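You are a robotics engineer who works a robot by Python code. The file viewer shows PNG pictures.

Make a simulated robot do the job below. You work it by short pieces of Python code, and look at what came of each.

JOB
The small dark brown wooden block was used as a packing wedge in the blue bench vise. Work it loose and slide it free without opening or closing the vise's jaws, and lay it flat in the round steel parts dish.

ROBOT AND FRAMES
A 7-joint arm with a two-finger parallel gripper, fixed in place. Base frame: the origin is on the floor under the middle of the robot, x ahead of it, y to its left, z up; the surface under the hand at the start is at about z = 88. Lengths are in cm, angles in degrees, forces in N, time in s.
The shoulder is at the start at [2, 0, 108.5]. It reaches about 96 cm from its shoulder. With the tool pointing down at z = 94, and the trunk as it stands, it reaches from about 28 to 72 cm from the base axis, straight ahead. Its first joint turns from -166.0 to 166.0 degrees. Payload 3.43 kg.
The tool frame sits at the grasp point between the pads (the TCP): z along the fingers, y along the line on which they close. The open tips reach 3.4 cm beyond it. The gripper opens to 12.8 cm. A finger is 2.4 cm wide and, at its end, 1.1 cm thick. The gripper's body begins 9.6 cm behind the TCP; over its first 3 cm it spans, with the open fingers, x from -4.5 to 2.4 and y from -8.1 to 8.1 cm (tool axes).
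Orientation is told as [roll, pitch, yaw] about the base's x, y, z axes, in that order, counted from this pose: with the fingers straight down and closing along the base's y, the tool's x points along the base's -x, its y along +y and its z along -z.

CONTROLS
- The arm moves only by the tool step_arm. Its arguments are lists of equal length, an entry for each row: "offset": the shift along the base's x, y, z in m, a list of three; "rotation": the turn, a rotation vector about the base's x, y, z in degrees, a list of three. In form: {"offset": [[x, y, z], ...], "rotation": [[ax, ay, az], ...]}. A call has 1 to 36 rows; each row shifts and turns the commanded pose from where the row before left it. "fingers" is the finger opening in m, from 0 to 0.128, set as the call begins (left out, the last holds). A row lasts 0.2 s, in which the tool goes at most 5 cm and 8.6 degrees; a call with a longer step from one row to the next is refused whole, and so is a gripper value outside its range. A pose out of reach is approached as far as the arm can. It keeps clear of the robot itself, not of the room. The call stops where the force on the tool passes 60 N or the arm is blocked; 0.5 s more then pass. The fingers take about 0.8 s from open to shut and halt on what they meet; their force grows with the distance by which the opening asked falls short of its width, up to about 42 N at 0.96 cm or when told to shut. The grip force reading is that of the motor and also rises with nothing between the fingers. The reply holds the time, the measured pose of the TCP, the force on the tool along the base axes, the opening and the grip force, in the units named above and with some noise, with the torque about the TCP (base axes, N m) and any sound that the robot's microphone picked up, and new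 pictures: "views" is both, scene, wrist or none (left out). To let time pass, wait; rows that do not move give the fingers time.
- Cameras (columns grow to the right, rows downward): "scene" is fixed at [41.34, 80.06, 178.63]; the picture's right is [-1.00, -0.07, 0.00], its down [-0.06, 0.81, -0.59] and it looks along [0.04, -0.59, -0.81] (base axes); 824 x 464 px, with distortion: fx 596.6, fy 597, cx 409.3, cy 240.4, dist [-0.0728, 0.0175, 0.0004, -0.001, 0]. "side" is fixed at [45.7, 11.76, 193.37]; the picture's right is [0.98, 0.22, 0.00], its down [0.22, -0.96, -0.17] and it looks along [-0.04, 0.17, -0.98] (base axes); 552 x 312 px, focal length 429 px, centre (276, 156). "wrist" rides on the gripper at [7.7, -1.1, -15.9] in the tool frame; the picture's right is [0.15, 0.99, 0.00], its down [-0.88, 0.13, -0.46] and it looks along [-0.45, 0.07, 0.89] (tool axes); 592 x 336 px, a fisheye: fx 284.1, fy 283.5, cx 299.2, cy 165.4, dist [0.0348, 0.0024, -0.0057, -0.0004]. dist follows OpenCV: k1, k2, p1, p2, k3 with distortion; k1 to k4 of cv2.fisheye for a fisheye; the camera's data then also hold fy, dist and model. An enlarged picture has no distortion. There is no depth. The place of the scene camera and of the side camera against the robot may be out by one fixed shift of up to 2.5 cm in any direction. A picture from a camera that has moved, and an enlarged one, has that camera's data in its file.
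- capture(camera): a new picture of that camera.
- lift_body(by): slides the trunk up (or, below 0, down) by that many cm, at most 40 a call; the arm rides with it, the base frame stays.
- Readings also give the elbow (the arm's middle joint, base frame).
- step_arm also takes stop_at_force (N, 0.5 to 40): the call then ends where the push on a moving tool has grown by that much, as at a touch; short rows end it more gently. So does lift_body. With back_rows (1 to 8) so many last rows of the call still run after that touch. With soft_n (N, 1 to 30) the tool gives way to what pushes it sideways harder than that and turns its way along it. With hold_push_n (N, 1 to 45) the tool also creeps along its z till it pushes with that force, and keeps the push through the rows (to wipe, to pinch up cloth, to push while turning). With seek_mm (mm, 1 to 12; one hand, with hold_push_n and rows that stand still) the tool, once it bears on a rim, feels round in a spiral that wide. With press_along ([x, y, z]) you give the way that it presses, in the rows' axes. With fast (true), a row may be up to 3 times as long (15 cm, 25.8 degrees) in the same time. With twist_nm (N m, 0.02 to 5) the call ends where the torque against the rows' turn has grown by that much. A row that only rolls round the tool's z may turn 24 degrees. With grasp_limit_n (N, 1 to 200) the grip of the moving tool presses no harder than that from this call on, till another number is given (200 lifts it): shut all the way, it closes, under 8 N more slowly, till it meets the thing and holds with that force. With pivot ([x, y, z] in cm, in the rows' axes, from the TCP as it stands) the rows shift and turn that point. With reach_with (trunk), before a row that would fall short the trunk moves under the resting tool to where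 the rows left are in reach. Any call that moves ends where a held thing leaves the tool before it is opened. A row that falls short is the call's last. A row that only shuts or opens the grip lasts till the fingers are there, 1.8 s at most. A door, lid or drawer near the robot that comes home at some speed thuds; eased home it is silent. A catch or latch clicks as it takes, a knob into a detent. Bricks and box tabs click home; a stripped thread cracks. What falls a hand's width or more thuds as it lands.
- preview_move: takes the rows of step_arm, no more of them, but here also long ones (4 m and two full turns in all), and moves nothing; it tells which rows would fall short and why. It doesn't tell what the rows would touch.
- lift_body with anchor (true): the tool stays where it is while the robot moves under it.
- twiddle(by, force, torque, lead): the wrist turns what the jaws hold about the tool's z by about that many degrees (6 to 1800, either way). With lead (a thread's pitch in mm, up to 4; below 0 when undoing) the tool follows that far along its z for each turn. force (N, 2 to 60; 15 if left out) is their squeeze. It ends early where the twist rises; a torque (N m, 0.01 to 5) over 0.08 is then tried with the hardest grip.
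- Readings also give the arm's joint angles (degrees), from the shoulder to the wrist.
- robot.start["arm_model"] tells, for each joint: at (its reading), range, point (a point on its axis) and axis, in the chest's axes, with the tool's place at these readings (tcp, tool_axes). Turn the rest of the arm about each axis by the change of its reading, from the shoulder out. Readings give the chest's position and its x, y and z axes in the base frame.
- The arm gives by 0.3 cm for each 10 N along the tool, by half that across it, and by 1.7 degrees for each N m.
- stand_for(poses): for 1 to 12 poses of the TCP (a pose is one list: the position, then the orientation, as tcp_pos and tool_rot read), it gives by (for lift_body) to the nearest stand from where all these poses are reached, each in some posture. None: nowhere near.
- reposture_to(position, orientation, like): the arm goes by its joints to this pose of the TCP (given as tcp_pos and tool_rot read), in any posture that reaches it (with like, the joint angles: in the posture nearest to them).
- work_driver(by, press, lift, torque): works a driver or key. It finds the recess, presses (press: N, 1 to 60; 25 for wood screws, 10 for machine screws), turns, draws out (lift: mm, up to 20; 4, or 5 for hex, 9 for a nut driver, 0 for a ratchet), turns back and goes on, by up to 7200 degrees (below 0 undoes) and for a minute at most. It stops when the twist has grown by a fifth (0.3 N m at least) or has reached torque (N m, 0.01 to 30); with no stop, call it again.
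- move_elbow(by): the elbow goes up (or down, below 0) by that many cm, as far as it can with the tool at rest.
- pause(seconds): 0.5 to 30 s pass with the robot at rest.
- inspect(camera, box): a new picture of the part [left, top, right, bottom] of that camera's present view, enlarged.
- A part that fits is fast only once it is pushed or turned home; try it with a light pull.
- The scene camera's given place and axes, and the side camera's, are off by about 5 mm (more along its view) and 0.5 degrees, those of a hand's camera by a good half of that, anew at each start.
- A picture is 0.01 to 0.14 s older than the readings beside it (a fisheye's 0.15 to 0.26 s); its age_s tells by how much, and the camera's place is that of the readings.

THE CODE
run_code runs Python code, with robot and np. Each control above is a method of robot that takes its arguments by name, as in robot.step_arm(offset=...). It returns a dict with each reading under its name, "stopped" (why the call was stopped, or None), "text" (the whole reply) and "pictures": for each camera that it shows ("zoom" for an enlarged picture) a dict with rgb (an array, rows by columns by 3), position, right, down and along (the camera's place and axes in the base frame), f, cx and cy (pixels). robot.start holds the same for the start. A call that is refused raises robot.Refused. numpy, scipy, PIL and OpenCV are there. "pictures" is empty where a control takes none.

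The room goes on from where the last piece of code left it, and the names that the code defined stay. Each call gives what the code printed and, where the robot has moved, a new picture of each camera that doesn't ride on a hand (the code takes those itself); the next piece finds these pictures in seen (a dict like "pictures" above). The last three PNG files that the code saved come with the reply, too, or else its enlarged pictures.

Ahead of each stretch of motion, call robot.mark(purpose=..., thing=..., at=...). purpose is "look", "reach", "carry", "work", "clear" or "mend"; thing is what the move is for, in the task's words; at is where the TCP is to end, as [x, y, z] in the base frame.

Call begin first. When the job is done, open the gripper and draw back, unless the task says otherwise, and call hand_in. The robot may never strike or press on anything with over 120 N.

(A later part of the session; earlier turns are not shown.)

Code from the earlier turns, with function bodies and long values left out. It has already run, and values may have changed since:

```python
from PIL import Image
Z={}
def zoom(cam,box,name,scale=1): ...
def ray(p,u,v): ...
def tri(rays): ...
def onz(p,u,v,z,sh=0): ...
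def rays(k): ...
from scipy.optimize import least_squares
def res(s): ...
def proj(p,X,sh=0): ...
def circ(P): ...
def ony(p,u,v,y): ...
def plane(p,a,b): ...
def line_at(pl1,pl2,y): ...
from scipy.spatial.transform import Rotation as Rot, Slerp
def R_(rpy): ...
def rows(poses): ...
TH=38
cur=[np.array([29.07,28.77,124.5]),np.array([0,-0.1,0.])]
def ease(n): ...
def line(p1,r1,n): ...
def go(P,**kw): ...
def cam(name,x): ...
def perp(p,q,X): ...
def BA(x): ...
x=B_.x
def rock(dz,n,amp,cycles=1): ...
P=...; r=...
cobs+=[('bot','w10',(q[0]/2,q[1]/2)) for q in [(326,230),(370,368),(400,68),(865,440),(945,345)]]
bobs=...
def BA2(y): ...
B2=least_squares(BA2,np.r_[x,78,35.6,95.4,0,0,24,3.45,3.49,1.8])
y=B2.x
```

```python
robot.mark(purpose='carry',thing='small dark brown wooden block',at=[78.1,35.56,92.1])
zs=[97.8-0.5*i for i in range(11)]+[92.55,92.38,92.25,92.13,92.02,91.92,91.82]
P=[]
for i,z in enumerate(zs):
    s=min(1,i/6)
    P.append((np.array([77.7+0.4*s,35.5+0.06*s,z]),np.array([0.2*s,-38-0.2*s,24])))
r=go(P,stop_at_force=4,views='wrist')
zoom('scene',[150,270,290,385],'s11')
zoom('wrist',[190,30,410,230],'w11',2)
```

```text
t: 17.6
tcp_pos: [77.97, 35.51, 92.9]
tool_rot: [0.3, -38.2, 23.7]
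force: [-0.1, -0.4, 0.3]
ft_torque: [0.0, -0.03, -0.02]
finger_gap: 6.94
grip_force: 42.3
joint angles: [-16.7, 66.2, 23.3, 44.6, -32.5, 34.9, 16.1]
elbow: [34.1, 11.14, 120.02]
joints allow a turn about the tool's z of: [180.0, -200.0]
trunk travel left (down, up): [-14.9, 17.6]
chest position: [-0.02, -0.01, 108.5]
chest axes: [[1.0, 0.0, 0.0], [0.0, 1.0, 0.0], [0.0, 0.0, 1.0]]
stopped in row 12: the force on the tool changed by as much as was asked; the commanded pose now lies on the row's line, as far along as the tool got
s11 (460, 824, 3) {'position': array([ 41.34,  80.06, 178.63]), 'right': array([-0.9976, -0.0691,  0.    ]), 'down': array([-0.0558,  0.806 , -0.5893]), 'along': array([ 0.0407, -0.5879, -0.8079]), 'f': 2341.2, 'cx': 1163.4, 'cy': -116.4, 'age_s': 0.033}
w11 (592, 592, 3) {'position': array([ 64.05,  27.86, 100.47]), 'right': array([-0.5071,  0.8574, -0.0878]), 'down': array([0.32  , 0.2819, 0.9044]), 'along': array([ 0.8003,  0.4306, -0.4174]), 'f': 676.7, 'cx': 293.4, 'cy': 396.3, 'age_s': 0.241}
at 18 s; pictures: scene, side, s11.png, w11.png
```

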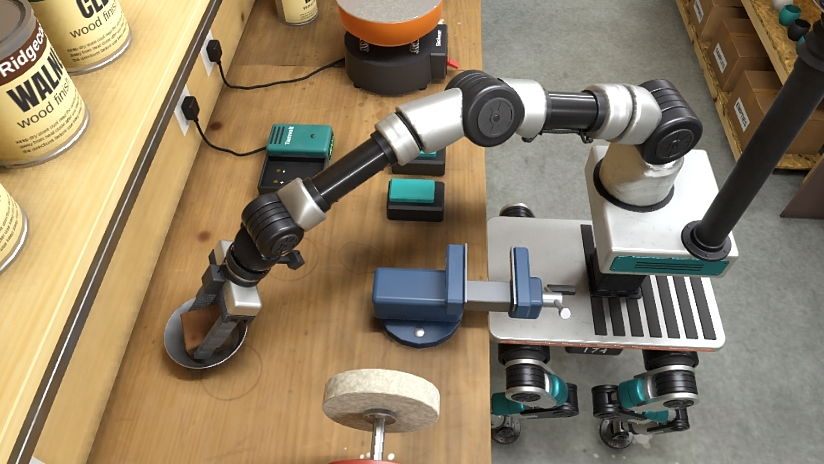

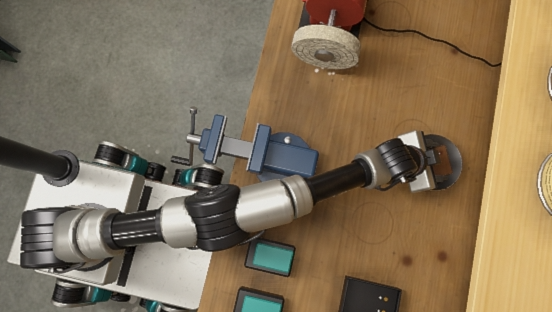

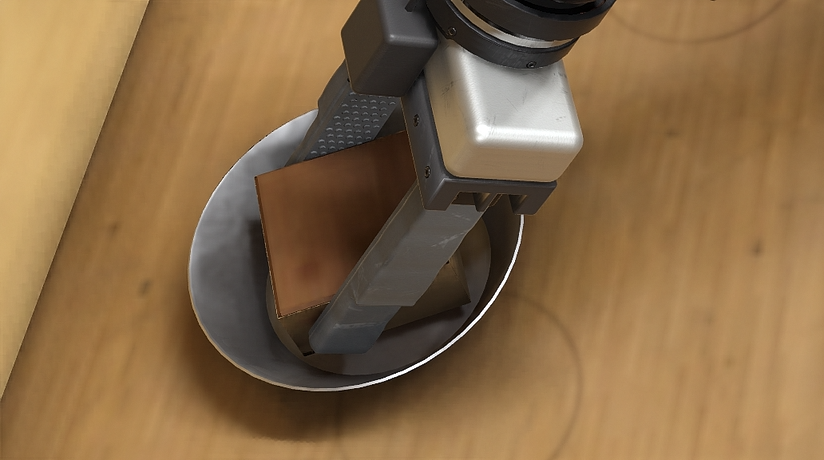

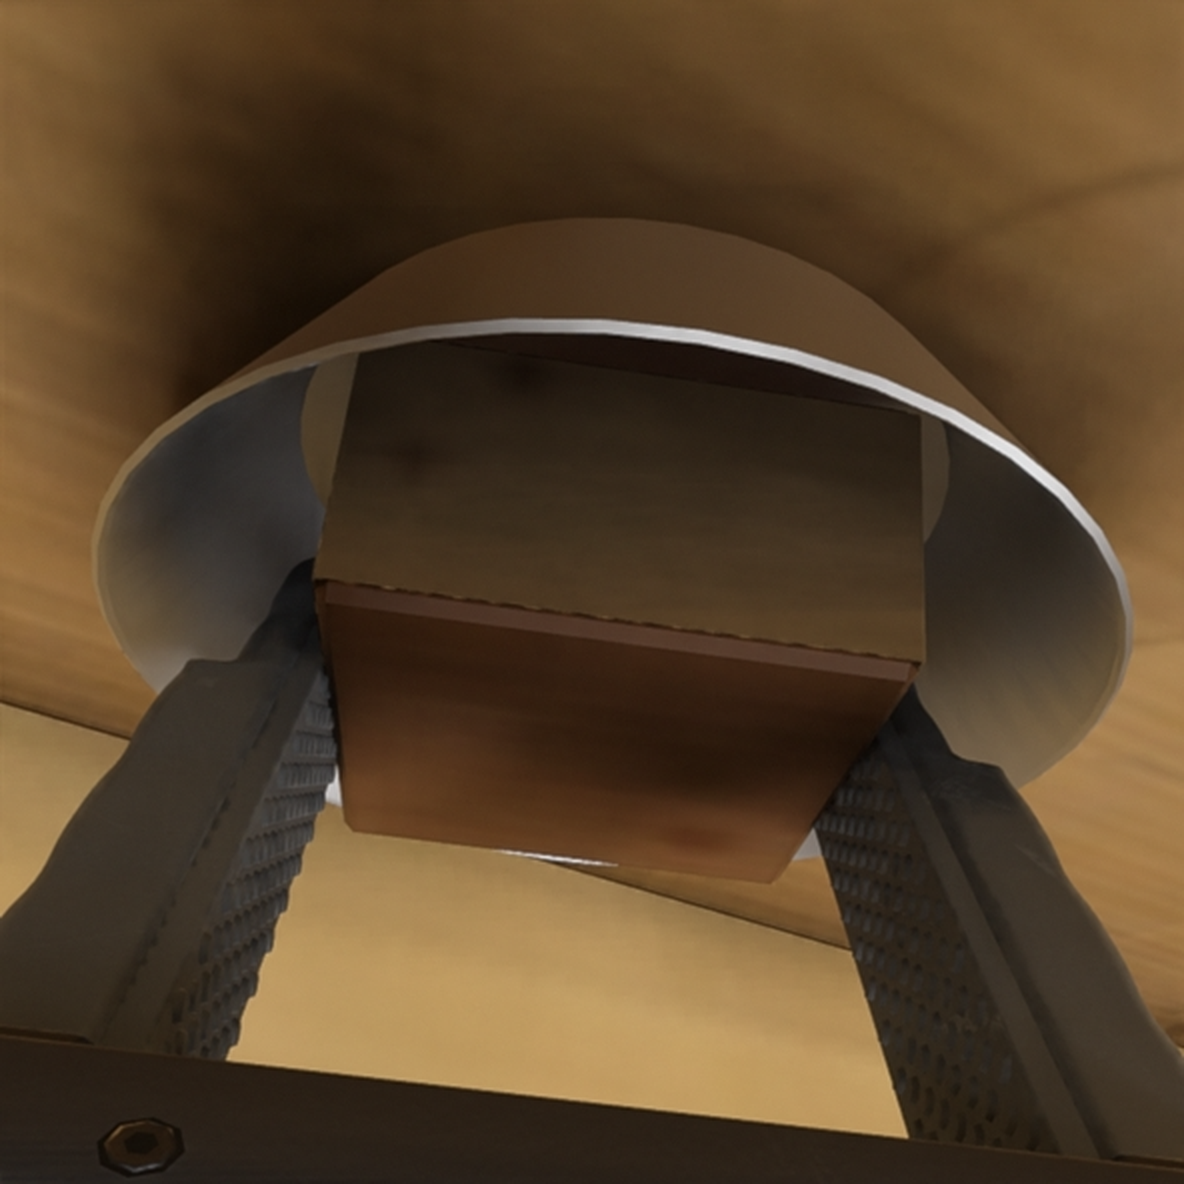

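```python
import cv2
xx=y[:-9]
c=cam('w11',xx)
rim=[(95,560),(560,326),(1130,630),(160,692),(1020,787),(200,405),(1050,485),(900,393),(350,346),(555,860),(330,803),(810,857)]
for z in (91.1,91.27,91.45): 
    PP=[onz(c,q[0]/2,q[1]/2,z) for q in rim];cc=circ(PP);print(z,cc,np.std(np.linalg.norm(np.array(PP)[:,:2]-cc[0],axis=1)).round(3))
b2=[((-1,1,-1),'w11',(460.5,207)),((-1,-1,1),'w11',(157,289)),((-1,1,1),'w11',(462,330.5)),((1,-1,1),'w11',(173,411)),((1,1,1),'w11',(391,437)),((1,-1,1),'s11',(255,177)),((1,1,1),'s11',(278,318)),((-1,1,-1),'s11',(470,302))]
h=y[-3:]
f=lambda v:np.concatenate([perp(cam(n,xx),q,v[:3]+R_(v[3:]).apply(np.array(s)*h))/(0.04 if n[0]=='w' else 0.15) for s,n,q in b2])
print('block',least_squares(f,[78.3,35.8,90.6,0,0,24]).x.round(2))
a=cv2.cvtColor(Z['s10']['rgb'],cv2.COLOR_RGB2GRAY).astype(np.float32);b=cv2.cvtColor(Z['s11']['rgb'],cv2.COLOR_RGB2GRAY).astype(np.float32)
print('left rim',a[270,184:196].round(),b[270,184:196].round());print('low rim',a[384:396,335].round(),b[384:396,335].round())
zoom('scene',[170,320,255,375],'s12')
zoom('side',[415,130,475,195],'d12',2)
```

```text
91.1 (array([78.94, 35.97]), np.float64(7.13)) 0.032
91.27 (array([78.68, 35.82]), np.float64(7.0)) 0.032
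91.45 (array([78.4 , 35.67]), np.float64(6.87)) 0.031
block [ 7.843e+01  3.562e+01  9.076e+01 -8.000e-02  5.000e-02  2.441e+01]
left rim [ 88.  88.  85.  88. 105. 134. 180. 168. 155. 151. 150. 149.] [ 92.  93.  81. 100. 125. 153. 158. 137. 131. 128. 123. 121.]
low rim [ 81.  85.  85.  78. 140. 144. 150.  45.  23.  36.  34.  33.] [ 56.  58.  59.  47. 140. 150. 138.  34.  26.  33.  34.  33.]
s12 (460, 824, 3) {'position': array([ 41.34,  80.06, 178.63]), 'right': array([-0.9976, -0.0691,  0.    ]), 'down': array([-0.0558,  0.806 , -0.5893]), 'along': array([ 0.0407, -0.5879, -0.8079]), 'f': 4863.8, 'cx': 2032.6, 'cy': -651.8, 'age_s': 0.033}
d12 (312, 552, 3) {'position': array([ 45.7 ,  11.76, 193.37]), 'right': array([0.9754, 0.2202, 0.    ]), 'down': array([ 0.2169, -0.9607, -0.173 ]), 'along': array([-0.0381,  0.1688, -0.9849]), 'f': 2057.3, 'cx': -535.2, 'cy': 124.8, 'age_s': 0.082}
at 18 s; pictures: s12.png, d12.png
```

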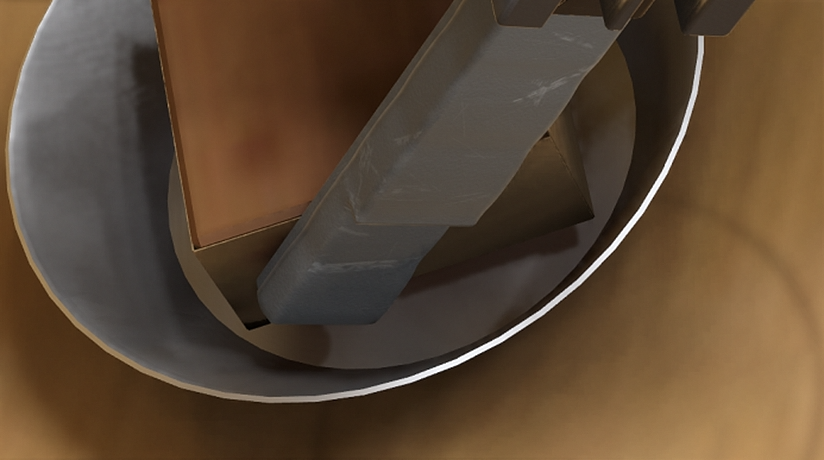

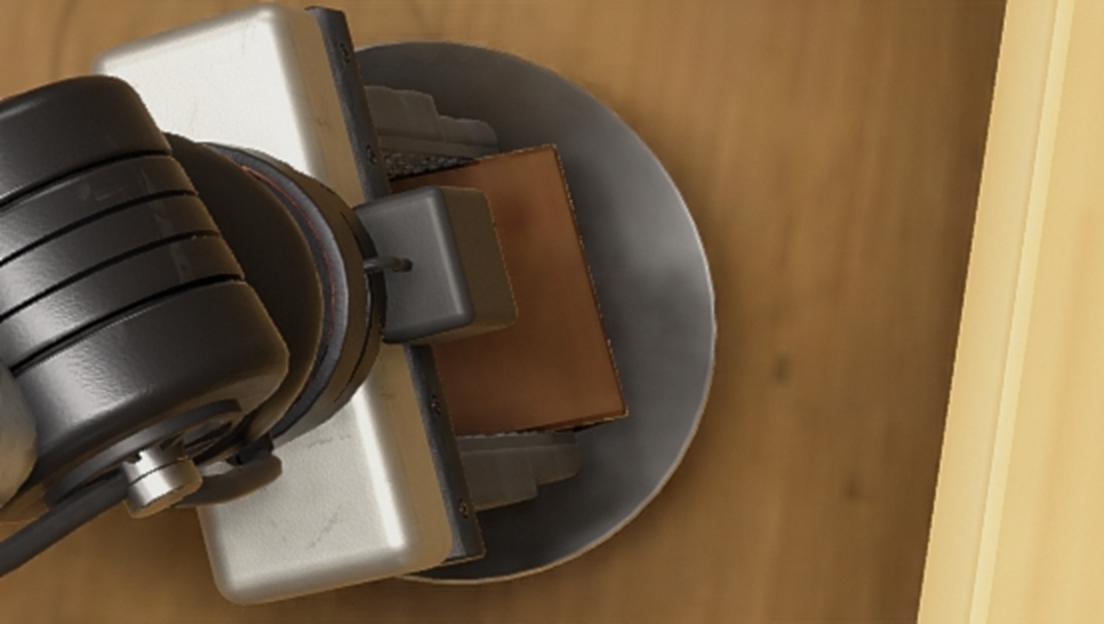

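```python
robot.mark(purpose='carry',thing='small dark brown wooden block',at=[78.2,35.65,92.2])
off=[[0.0006,0.0005,-0.0006]]*3+[[0,0,-0.0008]]*8
r=robot.step_arm(offset=off,rotation=[[0,0,0]]*len(off),stop_at_force=6,views='wrist');print(r['text'])
zoom('scene',[170,320,255,375],'s13')
zoom('wrist',[190,30,410,230],'w13',2)
```

```text
t: 19.7
tcp_pos: [78.14, 35.65, 92.93]
tool_rot: [0.2, -38.2, 23.8]
force: [-0.2, 0.3, 0.3]
ft_torque: [0.0, -0.07, 0.0]
finger_gap: 6.94
grip_force: 42.2
joint angles: [-17.0, 66.9, 23.5, 43.1, -32.3, 35.6, 15.6]
elbow: [34.44, 11.32, 119.7]
joints allow a turn about the tool's z of: [180.0, -200.0]
trunk travel left (down, up): [-14.9, 17.6]
chest position: [-0.02, -0.01, 108.5]
chest axes: [[1.0, 0.0, 0.0001], [0.0, 1.0, 0.0], [-0.0001, 0.0, 1.0]]
stopped in row 8: the force on the tool changed by as much as was asked; the commanded pose now lies on the row's line, as far along as the tool got
s13 (460, 824, 3) {'position': array([ 41.34,  80.06, 178.63]), 'right': array([-0.9976, -0.0691,  0.    ]), 'down': array([-0.0558,  0.806 , -0.5893]), 'along': array([ 0.0407, -0.5879, -0.8079]), 'f': 4863.8, 'cx': 2032.6, 'cy': -651.8, 'age_s': 0.075}
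w13 (592, 592, 3) {'position': array([ 64.17,  27.92, 100.53]), 'right': array([-0.5077,  0.8572, -0.0865]), 'down': array([0.323 , 0.2824, 0.9032]), 'along': array([ 0.7987,  0.4307, -0.4203]), 'f': 676.7, 'cx': 293.4, 'cy': 396.3, 'age_s': 0.216}
at 20 s; pictures: scene, side, s13.png, w13.png
```

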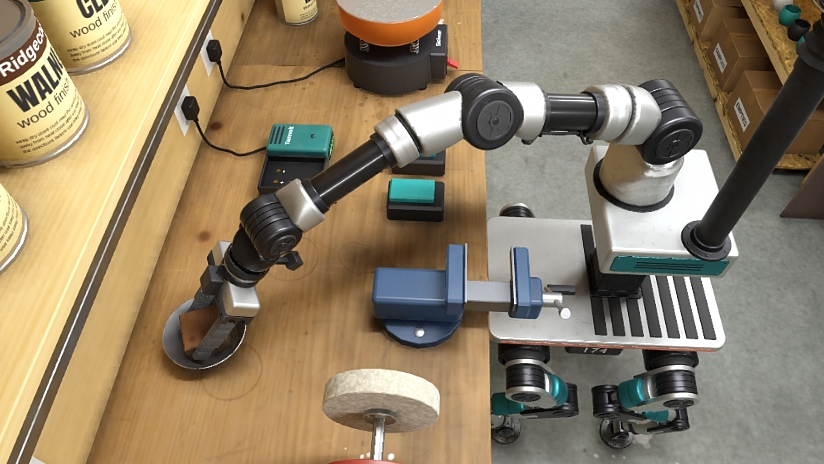

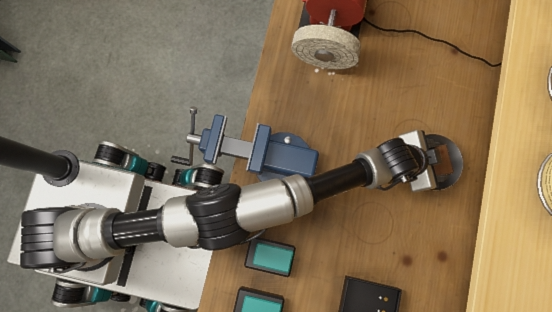

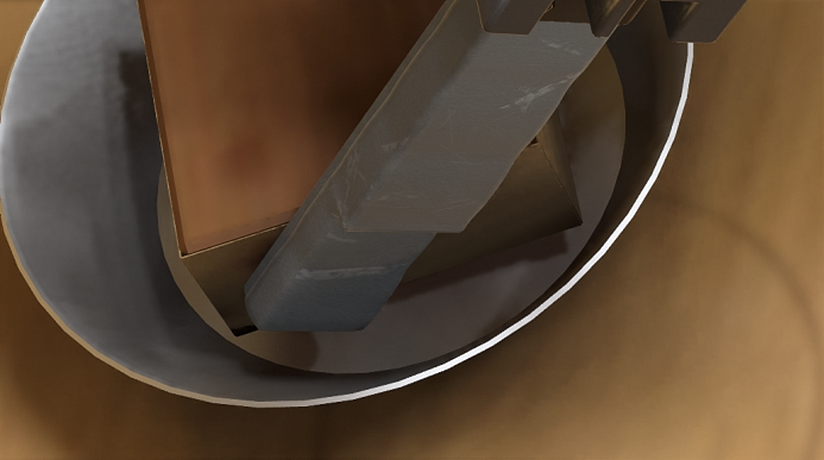

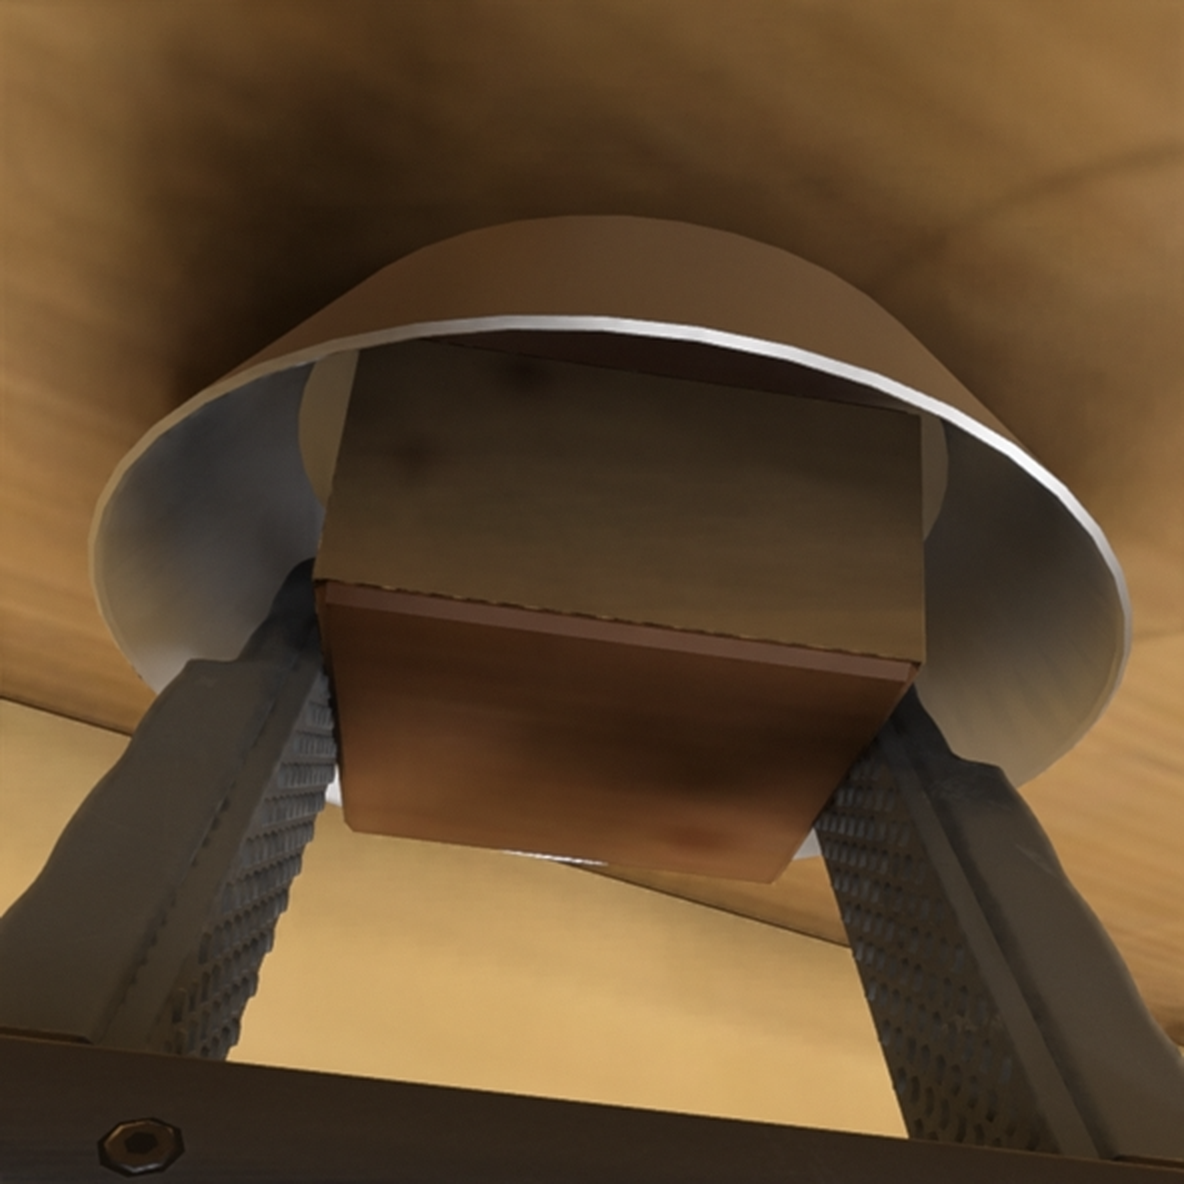

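```python
zoom('scene',[160,290,255,375],'s14',2)
zoom('side',[415,130,475,195],'d14',3)
def overlay(name,k,bl,dish,out):
    p=cam(name,xx);im=np.array(Image.fromarray(p['rgb']).resize((p['rgb'].shape[1]*k,p['rgb'].shape[0]*k),Image.LANCZOS))
    im=(255*(im/255.)**0.65).astype(np.uint8)
    Image.fromarray(im).save(out)
overlay('s14',2,None,None,'s14.png');overlay('d14',3,None,None,'d14.png')
```

```text
s14 (460, 824, 3) {'position': array([ 41.34,  80.06, 178.63]), 'right': array([-0.9976, -0.0691,  0.    ]), 'down': array([-0.0558,  0.806 , -0.5893]), 'along': array([ 0.0407, -0.5879, -0.8079]), 'f': 3162.5, 'cx': 1493.1, 'cy': -263.9, 'age_s': 0.075}
d14 (312, 552, 3) {'position': array([ 45.7 ,  11.76, 193.37]), 'right': array([0.9754, 0.2202, 0.    ]), 'down': array([ 0.2169, -0.9607, -0.173 ]), 'along': array([-0.0381,  0.1688, -0.9849]), 'f': 2057.3, 'cx': -535.2, 'cy': 124.8, 'age_s': 0.056}
at 20 s; pictures: s14.png, d14.png
```

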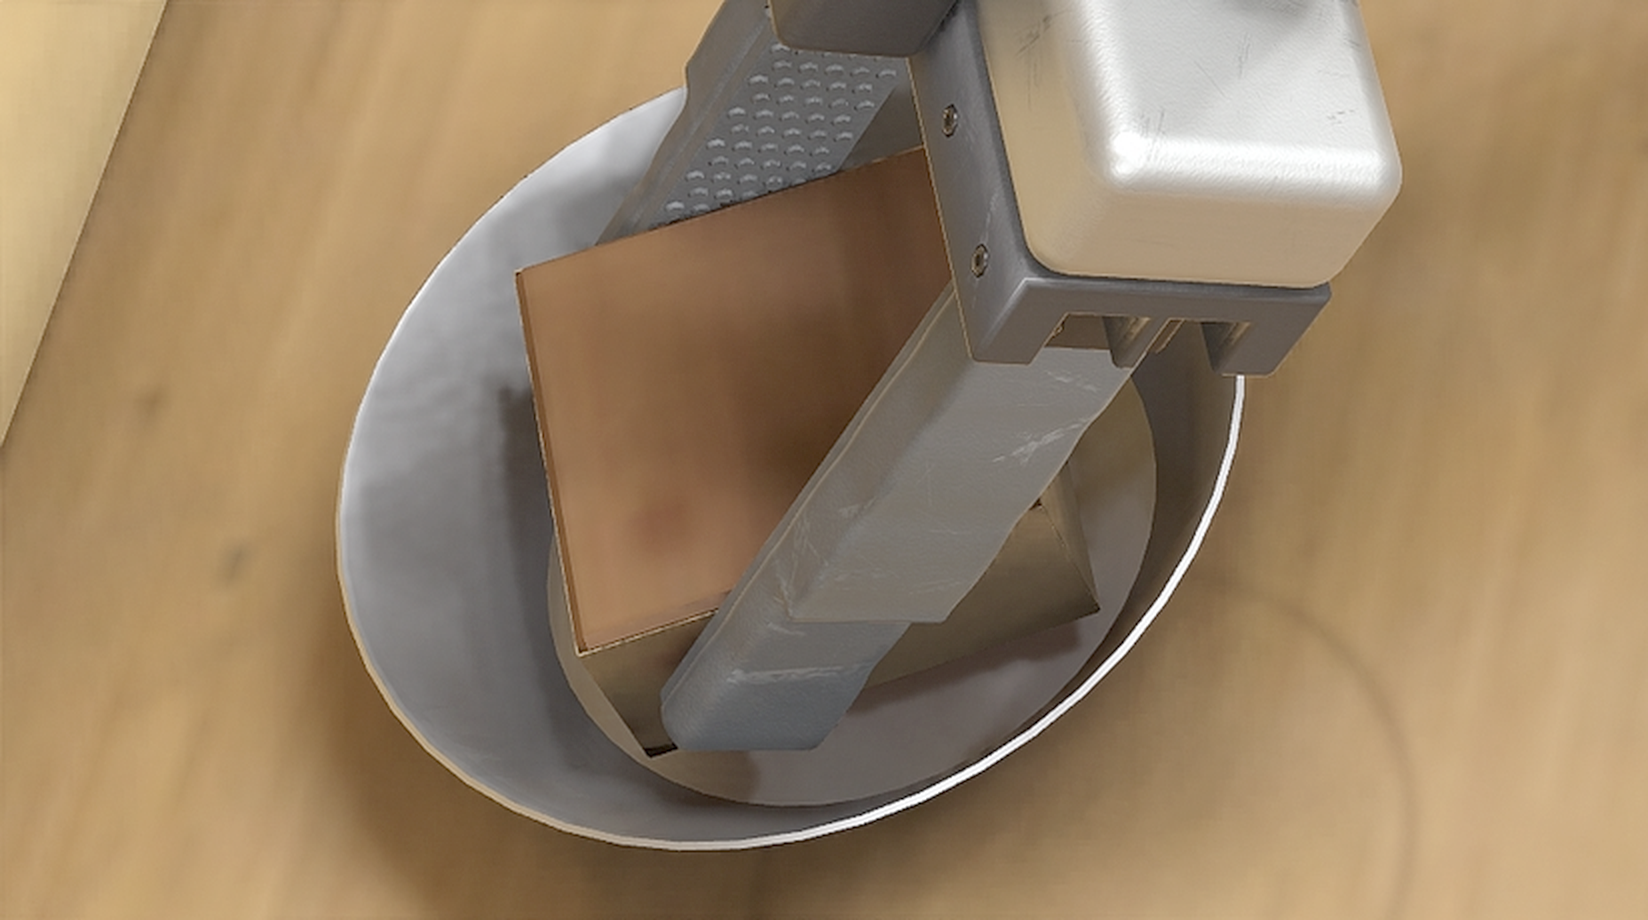

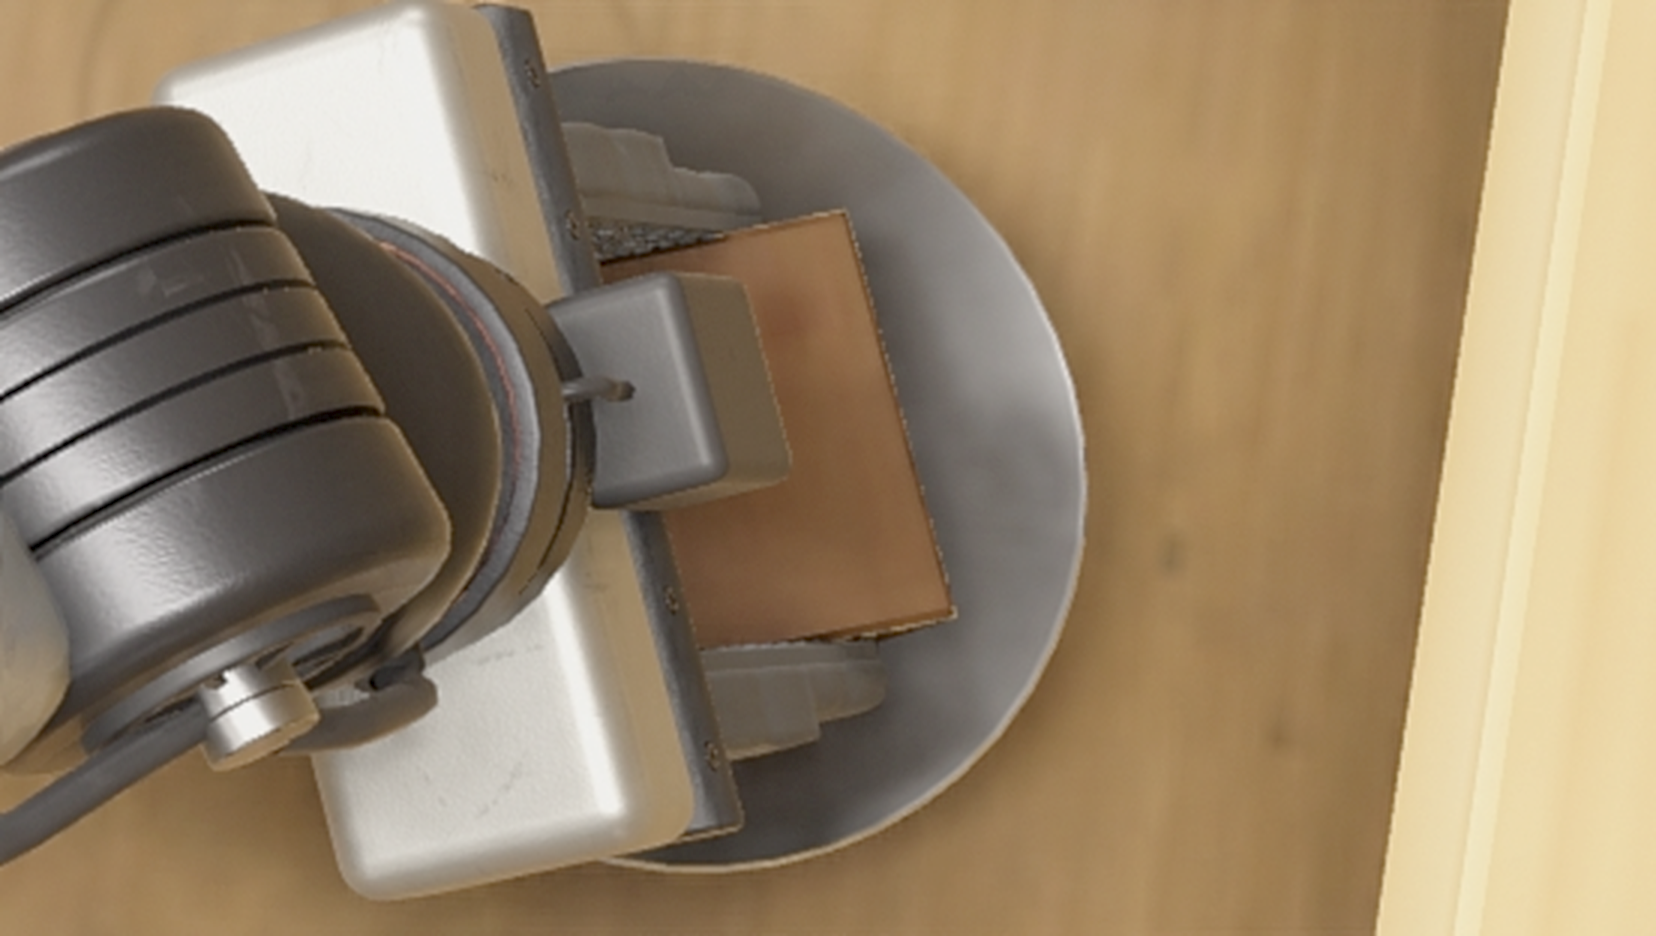

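```python
co=[('rim','s14',(q[0]/2,q[1]/2)) for q in [(339,535),(680,90),(500,200),(400,322),(430,752),(700,847),(900,808),(1100,678),(1200,532),(1240,385)]]
co+=[('bot','s14',(q[0]/2,q[1]/2)) for q in [(548,590),(577,695),(650,768),(790,806),(1156,480),(1140,385),(1110,630)]]
co+=[('rim','d14',(q[0]/3,q[1]/3)) for q in [(660,60),(880,127),(1020,272),(1084,480),(1030,675),(900,815),(720,869)]]
co+=[('rim','w13',(q[0]/2,q[1]/2)) for q in [(93,555),(560,323),(1128,625),(158,690),(1020,783),(200,402),(1050,484),(900,392),(350,342),(555,856),(330,800),(810,854)]]
co+=[('bot','w13',(q[0]/2,q[1]/2)) for q in [(299,425),(324,505),(947,465),(925,538)]]
bo=[((-1,1,-1),'w13',(460.5,207)),((-1,-1,1),'w13',(157,289)),((-1,1,1),'w13',(462,330.5)),((1,-1,1),'w13',(172.5,410)),((1,1,1),'w13',(391,436.5)),
((1,-1,1),'s14',(257.5,135.5)),((1,1,1),'s14',(289.5,328)),((-1,1,-1),'s14',(549.5,304.5)),((1,1,-1),'s14',(324.5,378.5)),((-1,1,1),'s14',(520.5,252.5)),((1,1,1),'d14',(846/3,211/3)),((1,-1,1),'d14',(956/3,616/3))]
def F(v):
    C={n:cam(n,xx) for n in('s14','d14','w13')}
    C['w13']['position']=C['w13']['position']+v[15:18];C['d14']['position']=C['d14']['position']+v[18:21]
    out=list(v[15:21]/0.2)
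    cx,cy,zb,zr,rb,rr=v[:6]
    for t,n,q in co:
        X=onz(C[n],*q,zr if t=='rim' else zb);out.append((np.hypot(X[0]-cx,X[1]-cy)-(rr if t=='rim' else rb))/0.05)
    for s,n,q in bo: out+=list(perp(C[n],q,v[6:9]+R_(v[9:12]).apply(np.array(s)*v[12:15]))/0.04)
    return np.array(out)
S=least_squares(F,np.r_[y[21:27],78.5,35.9,90.7,0,0,24,3.5,3.5,1.8,np.zeros(6)]);v=S.x
print(S.cost,np.abs(S.fun).max());print('dish',v[:6].round(2));print('block',v[6:15].round(2));print(v[15:].round(2))
print('offset',(v[6:8]-v[:2]).round(2),'height over floor',round(v[8]-v[14]-v[2],2))
```

```text
17.502214625135764 1.7186800099193889
dish [78.6  35.95 87.9  91.22  4.86  6.97]
block [ 7.856e+01  3.584e+01  9.067e+01 -8.000e-02  8.000e-02  2.428e+01
  3.540e+00  3.550e+00  1.800e+00]
[-0.11  0.1  -0.02  0.   -0.05  0.1 ]
offset [-0.04 -0.11] height over floor 0.97
at 20 s; pictures: none, as the robot has not moved
```

```python
robot.mark(purpose='clear',thing='small dark brown wooden block',at=[67.5,30.9,108])
r=robot.step_arm(offset=[[0,0,0]],rotation=[[0,0,0]],fingers=0.078,views='wrist');print(r['text'])
zoom('scene',[160,290,255,375],'s15',2);overlay('s15',2,None,None,'s15.png')
zoom('wrist',[190,30,410,230],'w15',2)
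```

```text
t: 20.3
tcp_pos: [78.25, 35.69, 92.94]
tool_rot: [0.2, -38.2, 23.8]
force: [-0.3, -0.1, -0.5]
mean force: [-0.07, 0.27, 0.78]
ft_torque: [0.0, 0.02, -0.01]
finger_gap: 7.87
grip_force: 0.1
joint angles: [-17.0, 66.9, 23.4, 43.2, -32.3, 35.5, 15.6]
elbow: [34.4, 11.44, 119.54]
joints allow a turn about the tool's z of: [180.0, -200.0]
trunk travel left (down, up): [-14.9, 17.6]
chest position: [-0.02, -0.01, 108.5]
chest axes: [[1.0, 0.0, 0.0], [0.0, 1.0, 0.0], [0.0, 0.0, 1.0]]
s15 (460, 824, 3) {'position': array([ 41.34,  80.06, 178.63]), 'right': array([-0.9976, -0.0691,  0.    ]), 'down': array([-0.0558,  0.806 , -0.5893]), 'along': array([ 0.0407, -0.5879, -0.8079]), 'f': 3162.5, 'cx': 1493.1, 'cy': -263.9, 'age_s': 0.057}
w15 (592, 592, 3) {'position': array([ 64.17,  28.13, 100.46]), 'right': array([-0.5066,  0.8577, -0.0878]), 'down': array([0.3215, 0.2824, 0.9038]), 'along': array([ 0.8   ,  0.4296, -0.4188]), 'f': 676.7, 'cx': 293.4, 'cy': 396.3, 'age_s': 0.232}
at 20 s; pictures: scene, side, s15.png, w15.png
```

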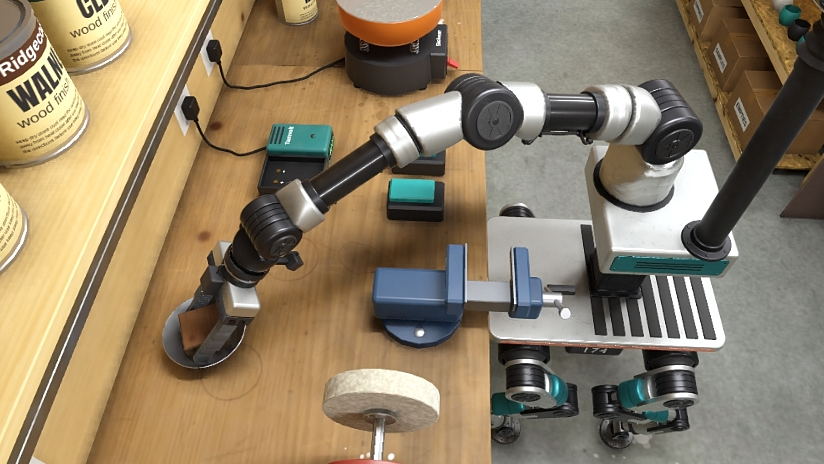

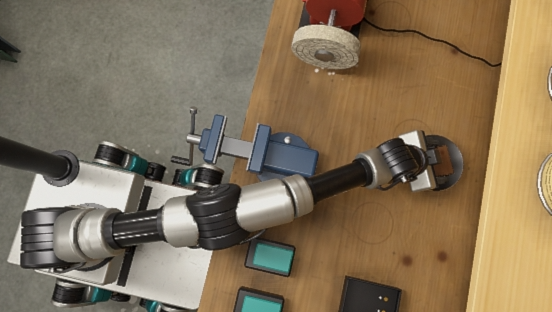

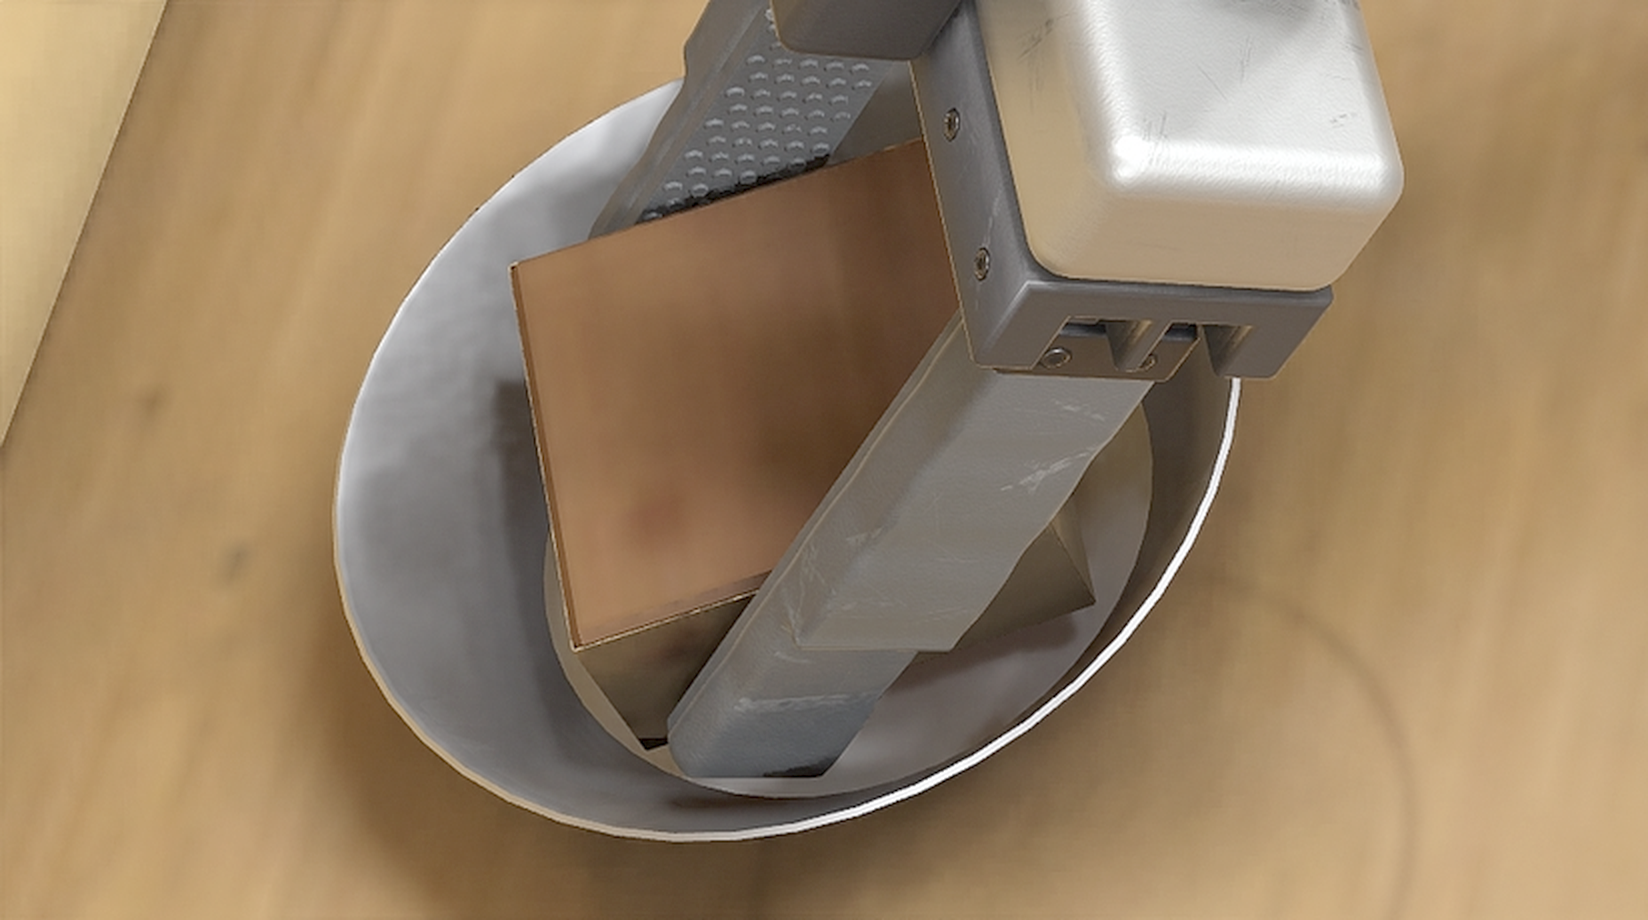

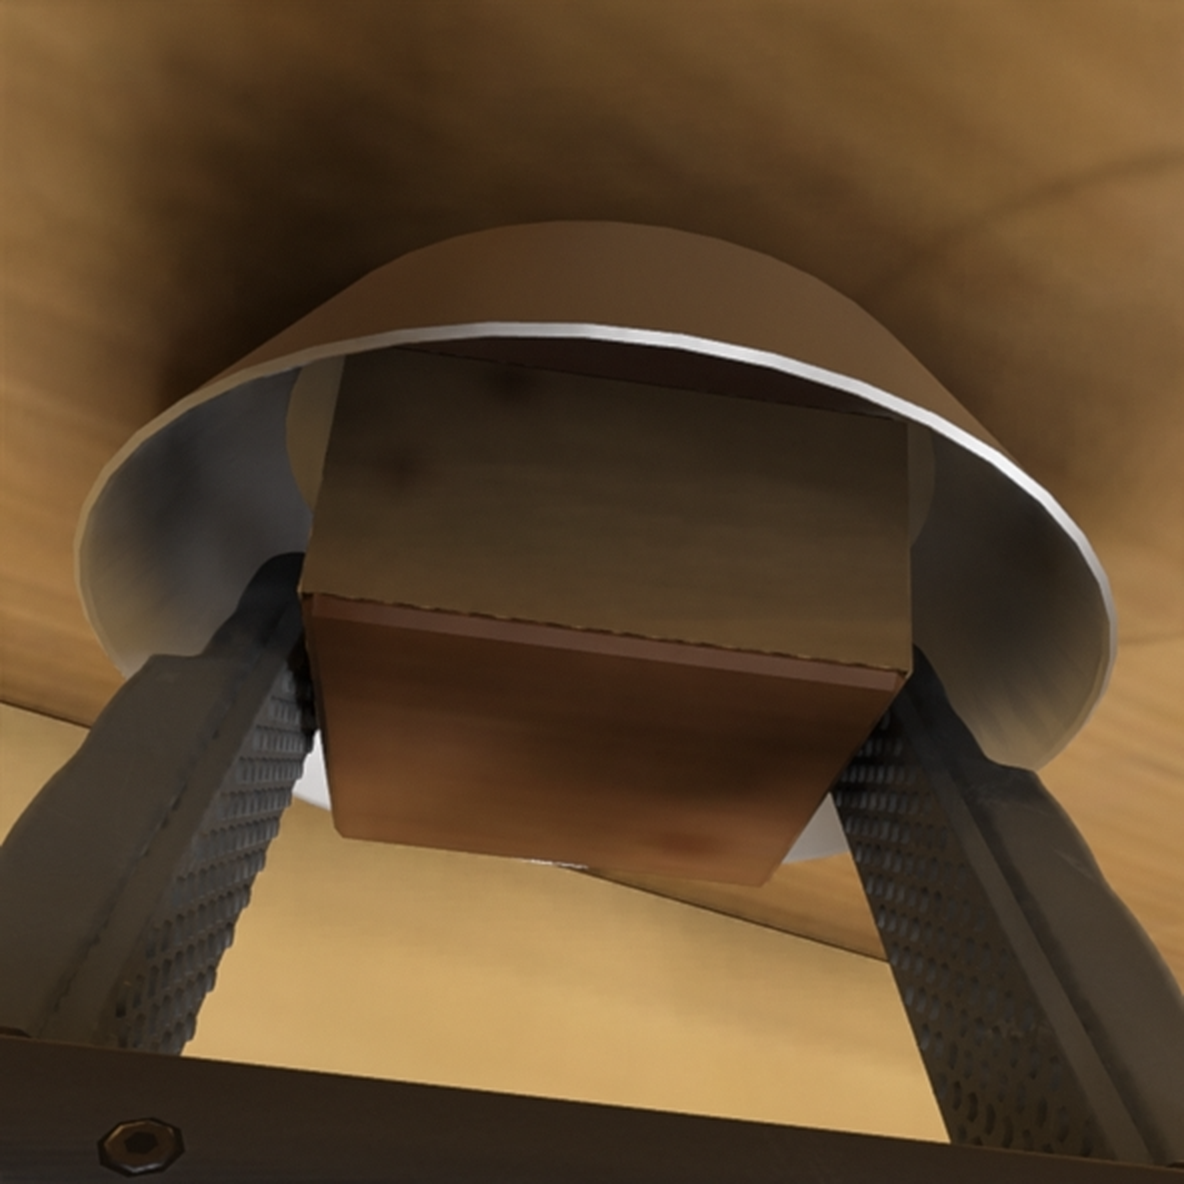

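```python
cur[0]=np.array([78.2,35.68,92.93]);cur[1]=np.array([0.2,-38.2,24.])
hd=np.array([np.cos(np.radians(24)),np.sin(np.radians(24)),0]);up=np.array([0,0,1.])
C=np.array([cur[0],cur[0]+8*up-1.5*hd,cur[0]+15*up-11.7*hd])
P=[((1-s)**2*C[0]+2*s*(1-s)*C[1]+s*s*C[2],cur[1].copy()) for s in ease(11)]
robot.mark(purpose='clear',thing='small dark brown wooden block',at=C[2].round(1).tolist())
r=go(P,views='wrist')
zoom('scene',[160,290,255,375],'s16',2)
zoom('side',[400,128,475,195],'d16',3)
zoom('scene',[440,235,545,330],'s17')
```

```text
t: 23.0
tcp_pos: [67.61, 30.88, 107.73]
tool_rot: [0.3, -38.3, 23.9]
force: [0.2, 0.6, 0.3]
ft_torque: [0.0, 0.03, 0.03]
finger_gap: 7.87
grip_force: 0.0
joint angles: [-9.6, 35.5, 24.9, 77.3, -27.8, 33.1, 19.8]
elbow: [25.13, 5.53, 135.93]
joints allow a turn about the tool's z of: [200.0, -210.0]
trunk travel left (down, up): [-14.9, 17.6]
chest position: [-0.03, -0.01, 108.5]
chest axes: [[1.0, 0.0, 0.0001], [0.0, 1.0, 0.0], [-0.0001, 0.0, 1.0]]
s16 (460, 824, 3) {'position': array([ 41.34,  80.06, 178.63]), 'right': array([-0.9976, -0.0691,  0.    ]), 'down': array([-0.0558,  0.806 , -0.5893]), 'along': array([ 0.0407, -0.5879, -0.8079]), 'f': 3162.5, 'cx': 1493.1, 'cy': -263.9, 'age_s': 0.095}
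d16 (312, 552, 3) {'position': array([ 45.7 ,  11.76, 193.37]), 'right': array([0.9754, 0.2202, 0.    ]), 'down': array([ 0.2169, -0.9607, -0.173 ]), 'along': array([-0.0381,  0.1688, -0.9849]), 'f': 1995.9, 'cx': -476.1, 'cy': 130.4, 'age_s': 0.077}
s17 (460, 824, 3) {'position': array([ 41.34,  80.06, 178.63]), 'right': array([-0.9976, -0.0691,  0.    ]), 'down': array([-0.0558,  0.806 , -0.5893]), 'along': array([ 0.0407, -0.5879, -0.8079]), 'f': 2875.5, 'cx': 8.9, 'cy': 26.0, 'age_s': 0.095}
at 23 s; pictures: scene, side, s16.png, d16.png, s17.png
```

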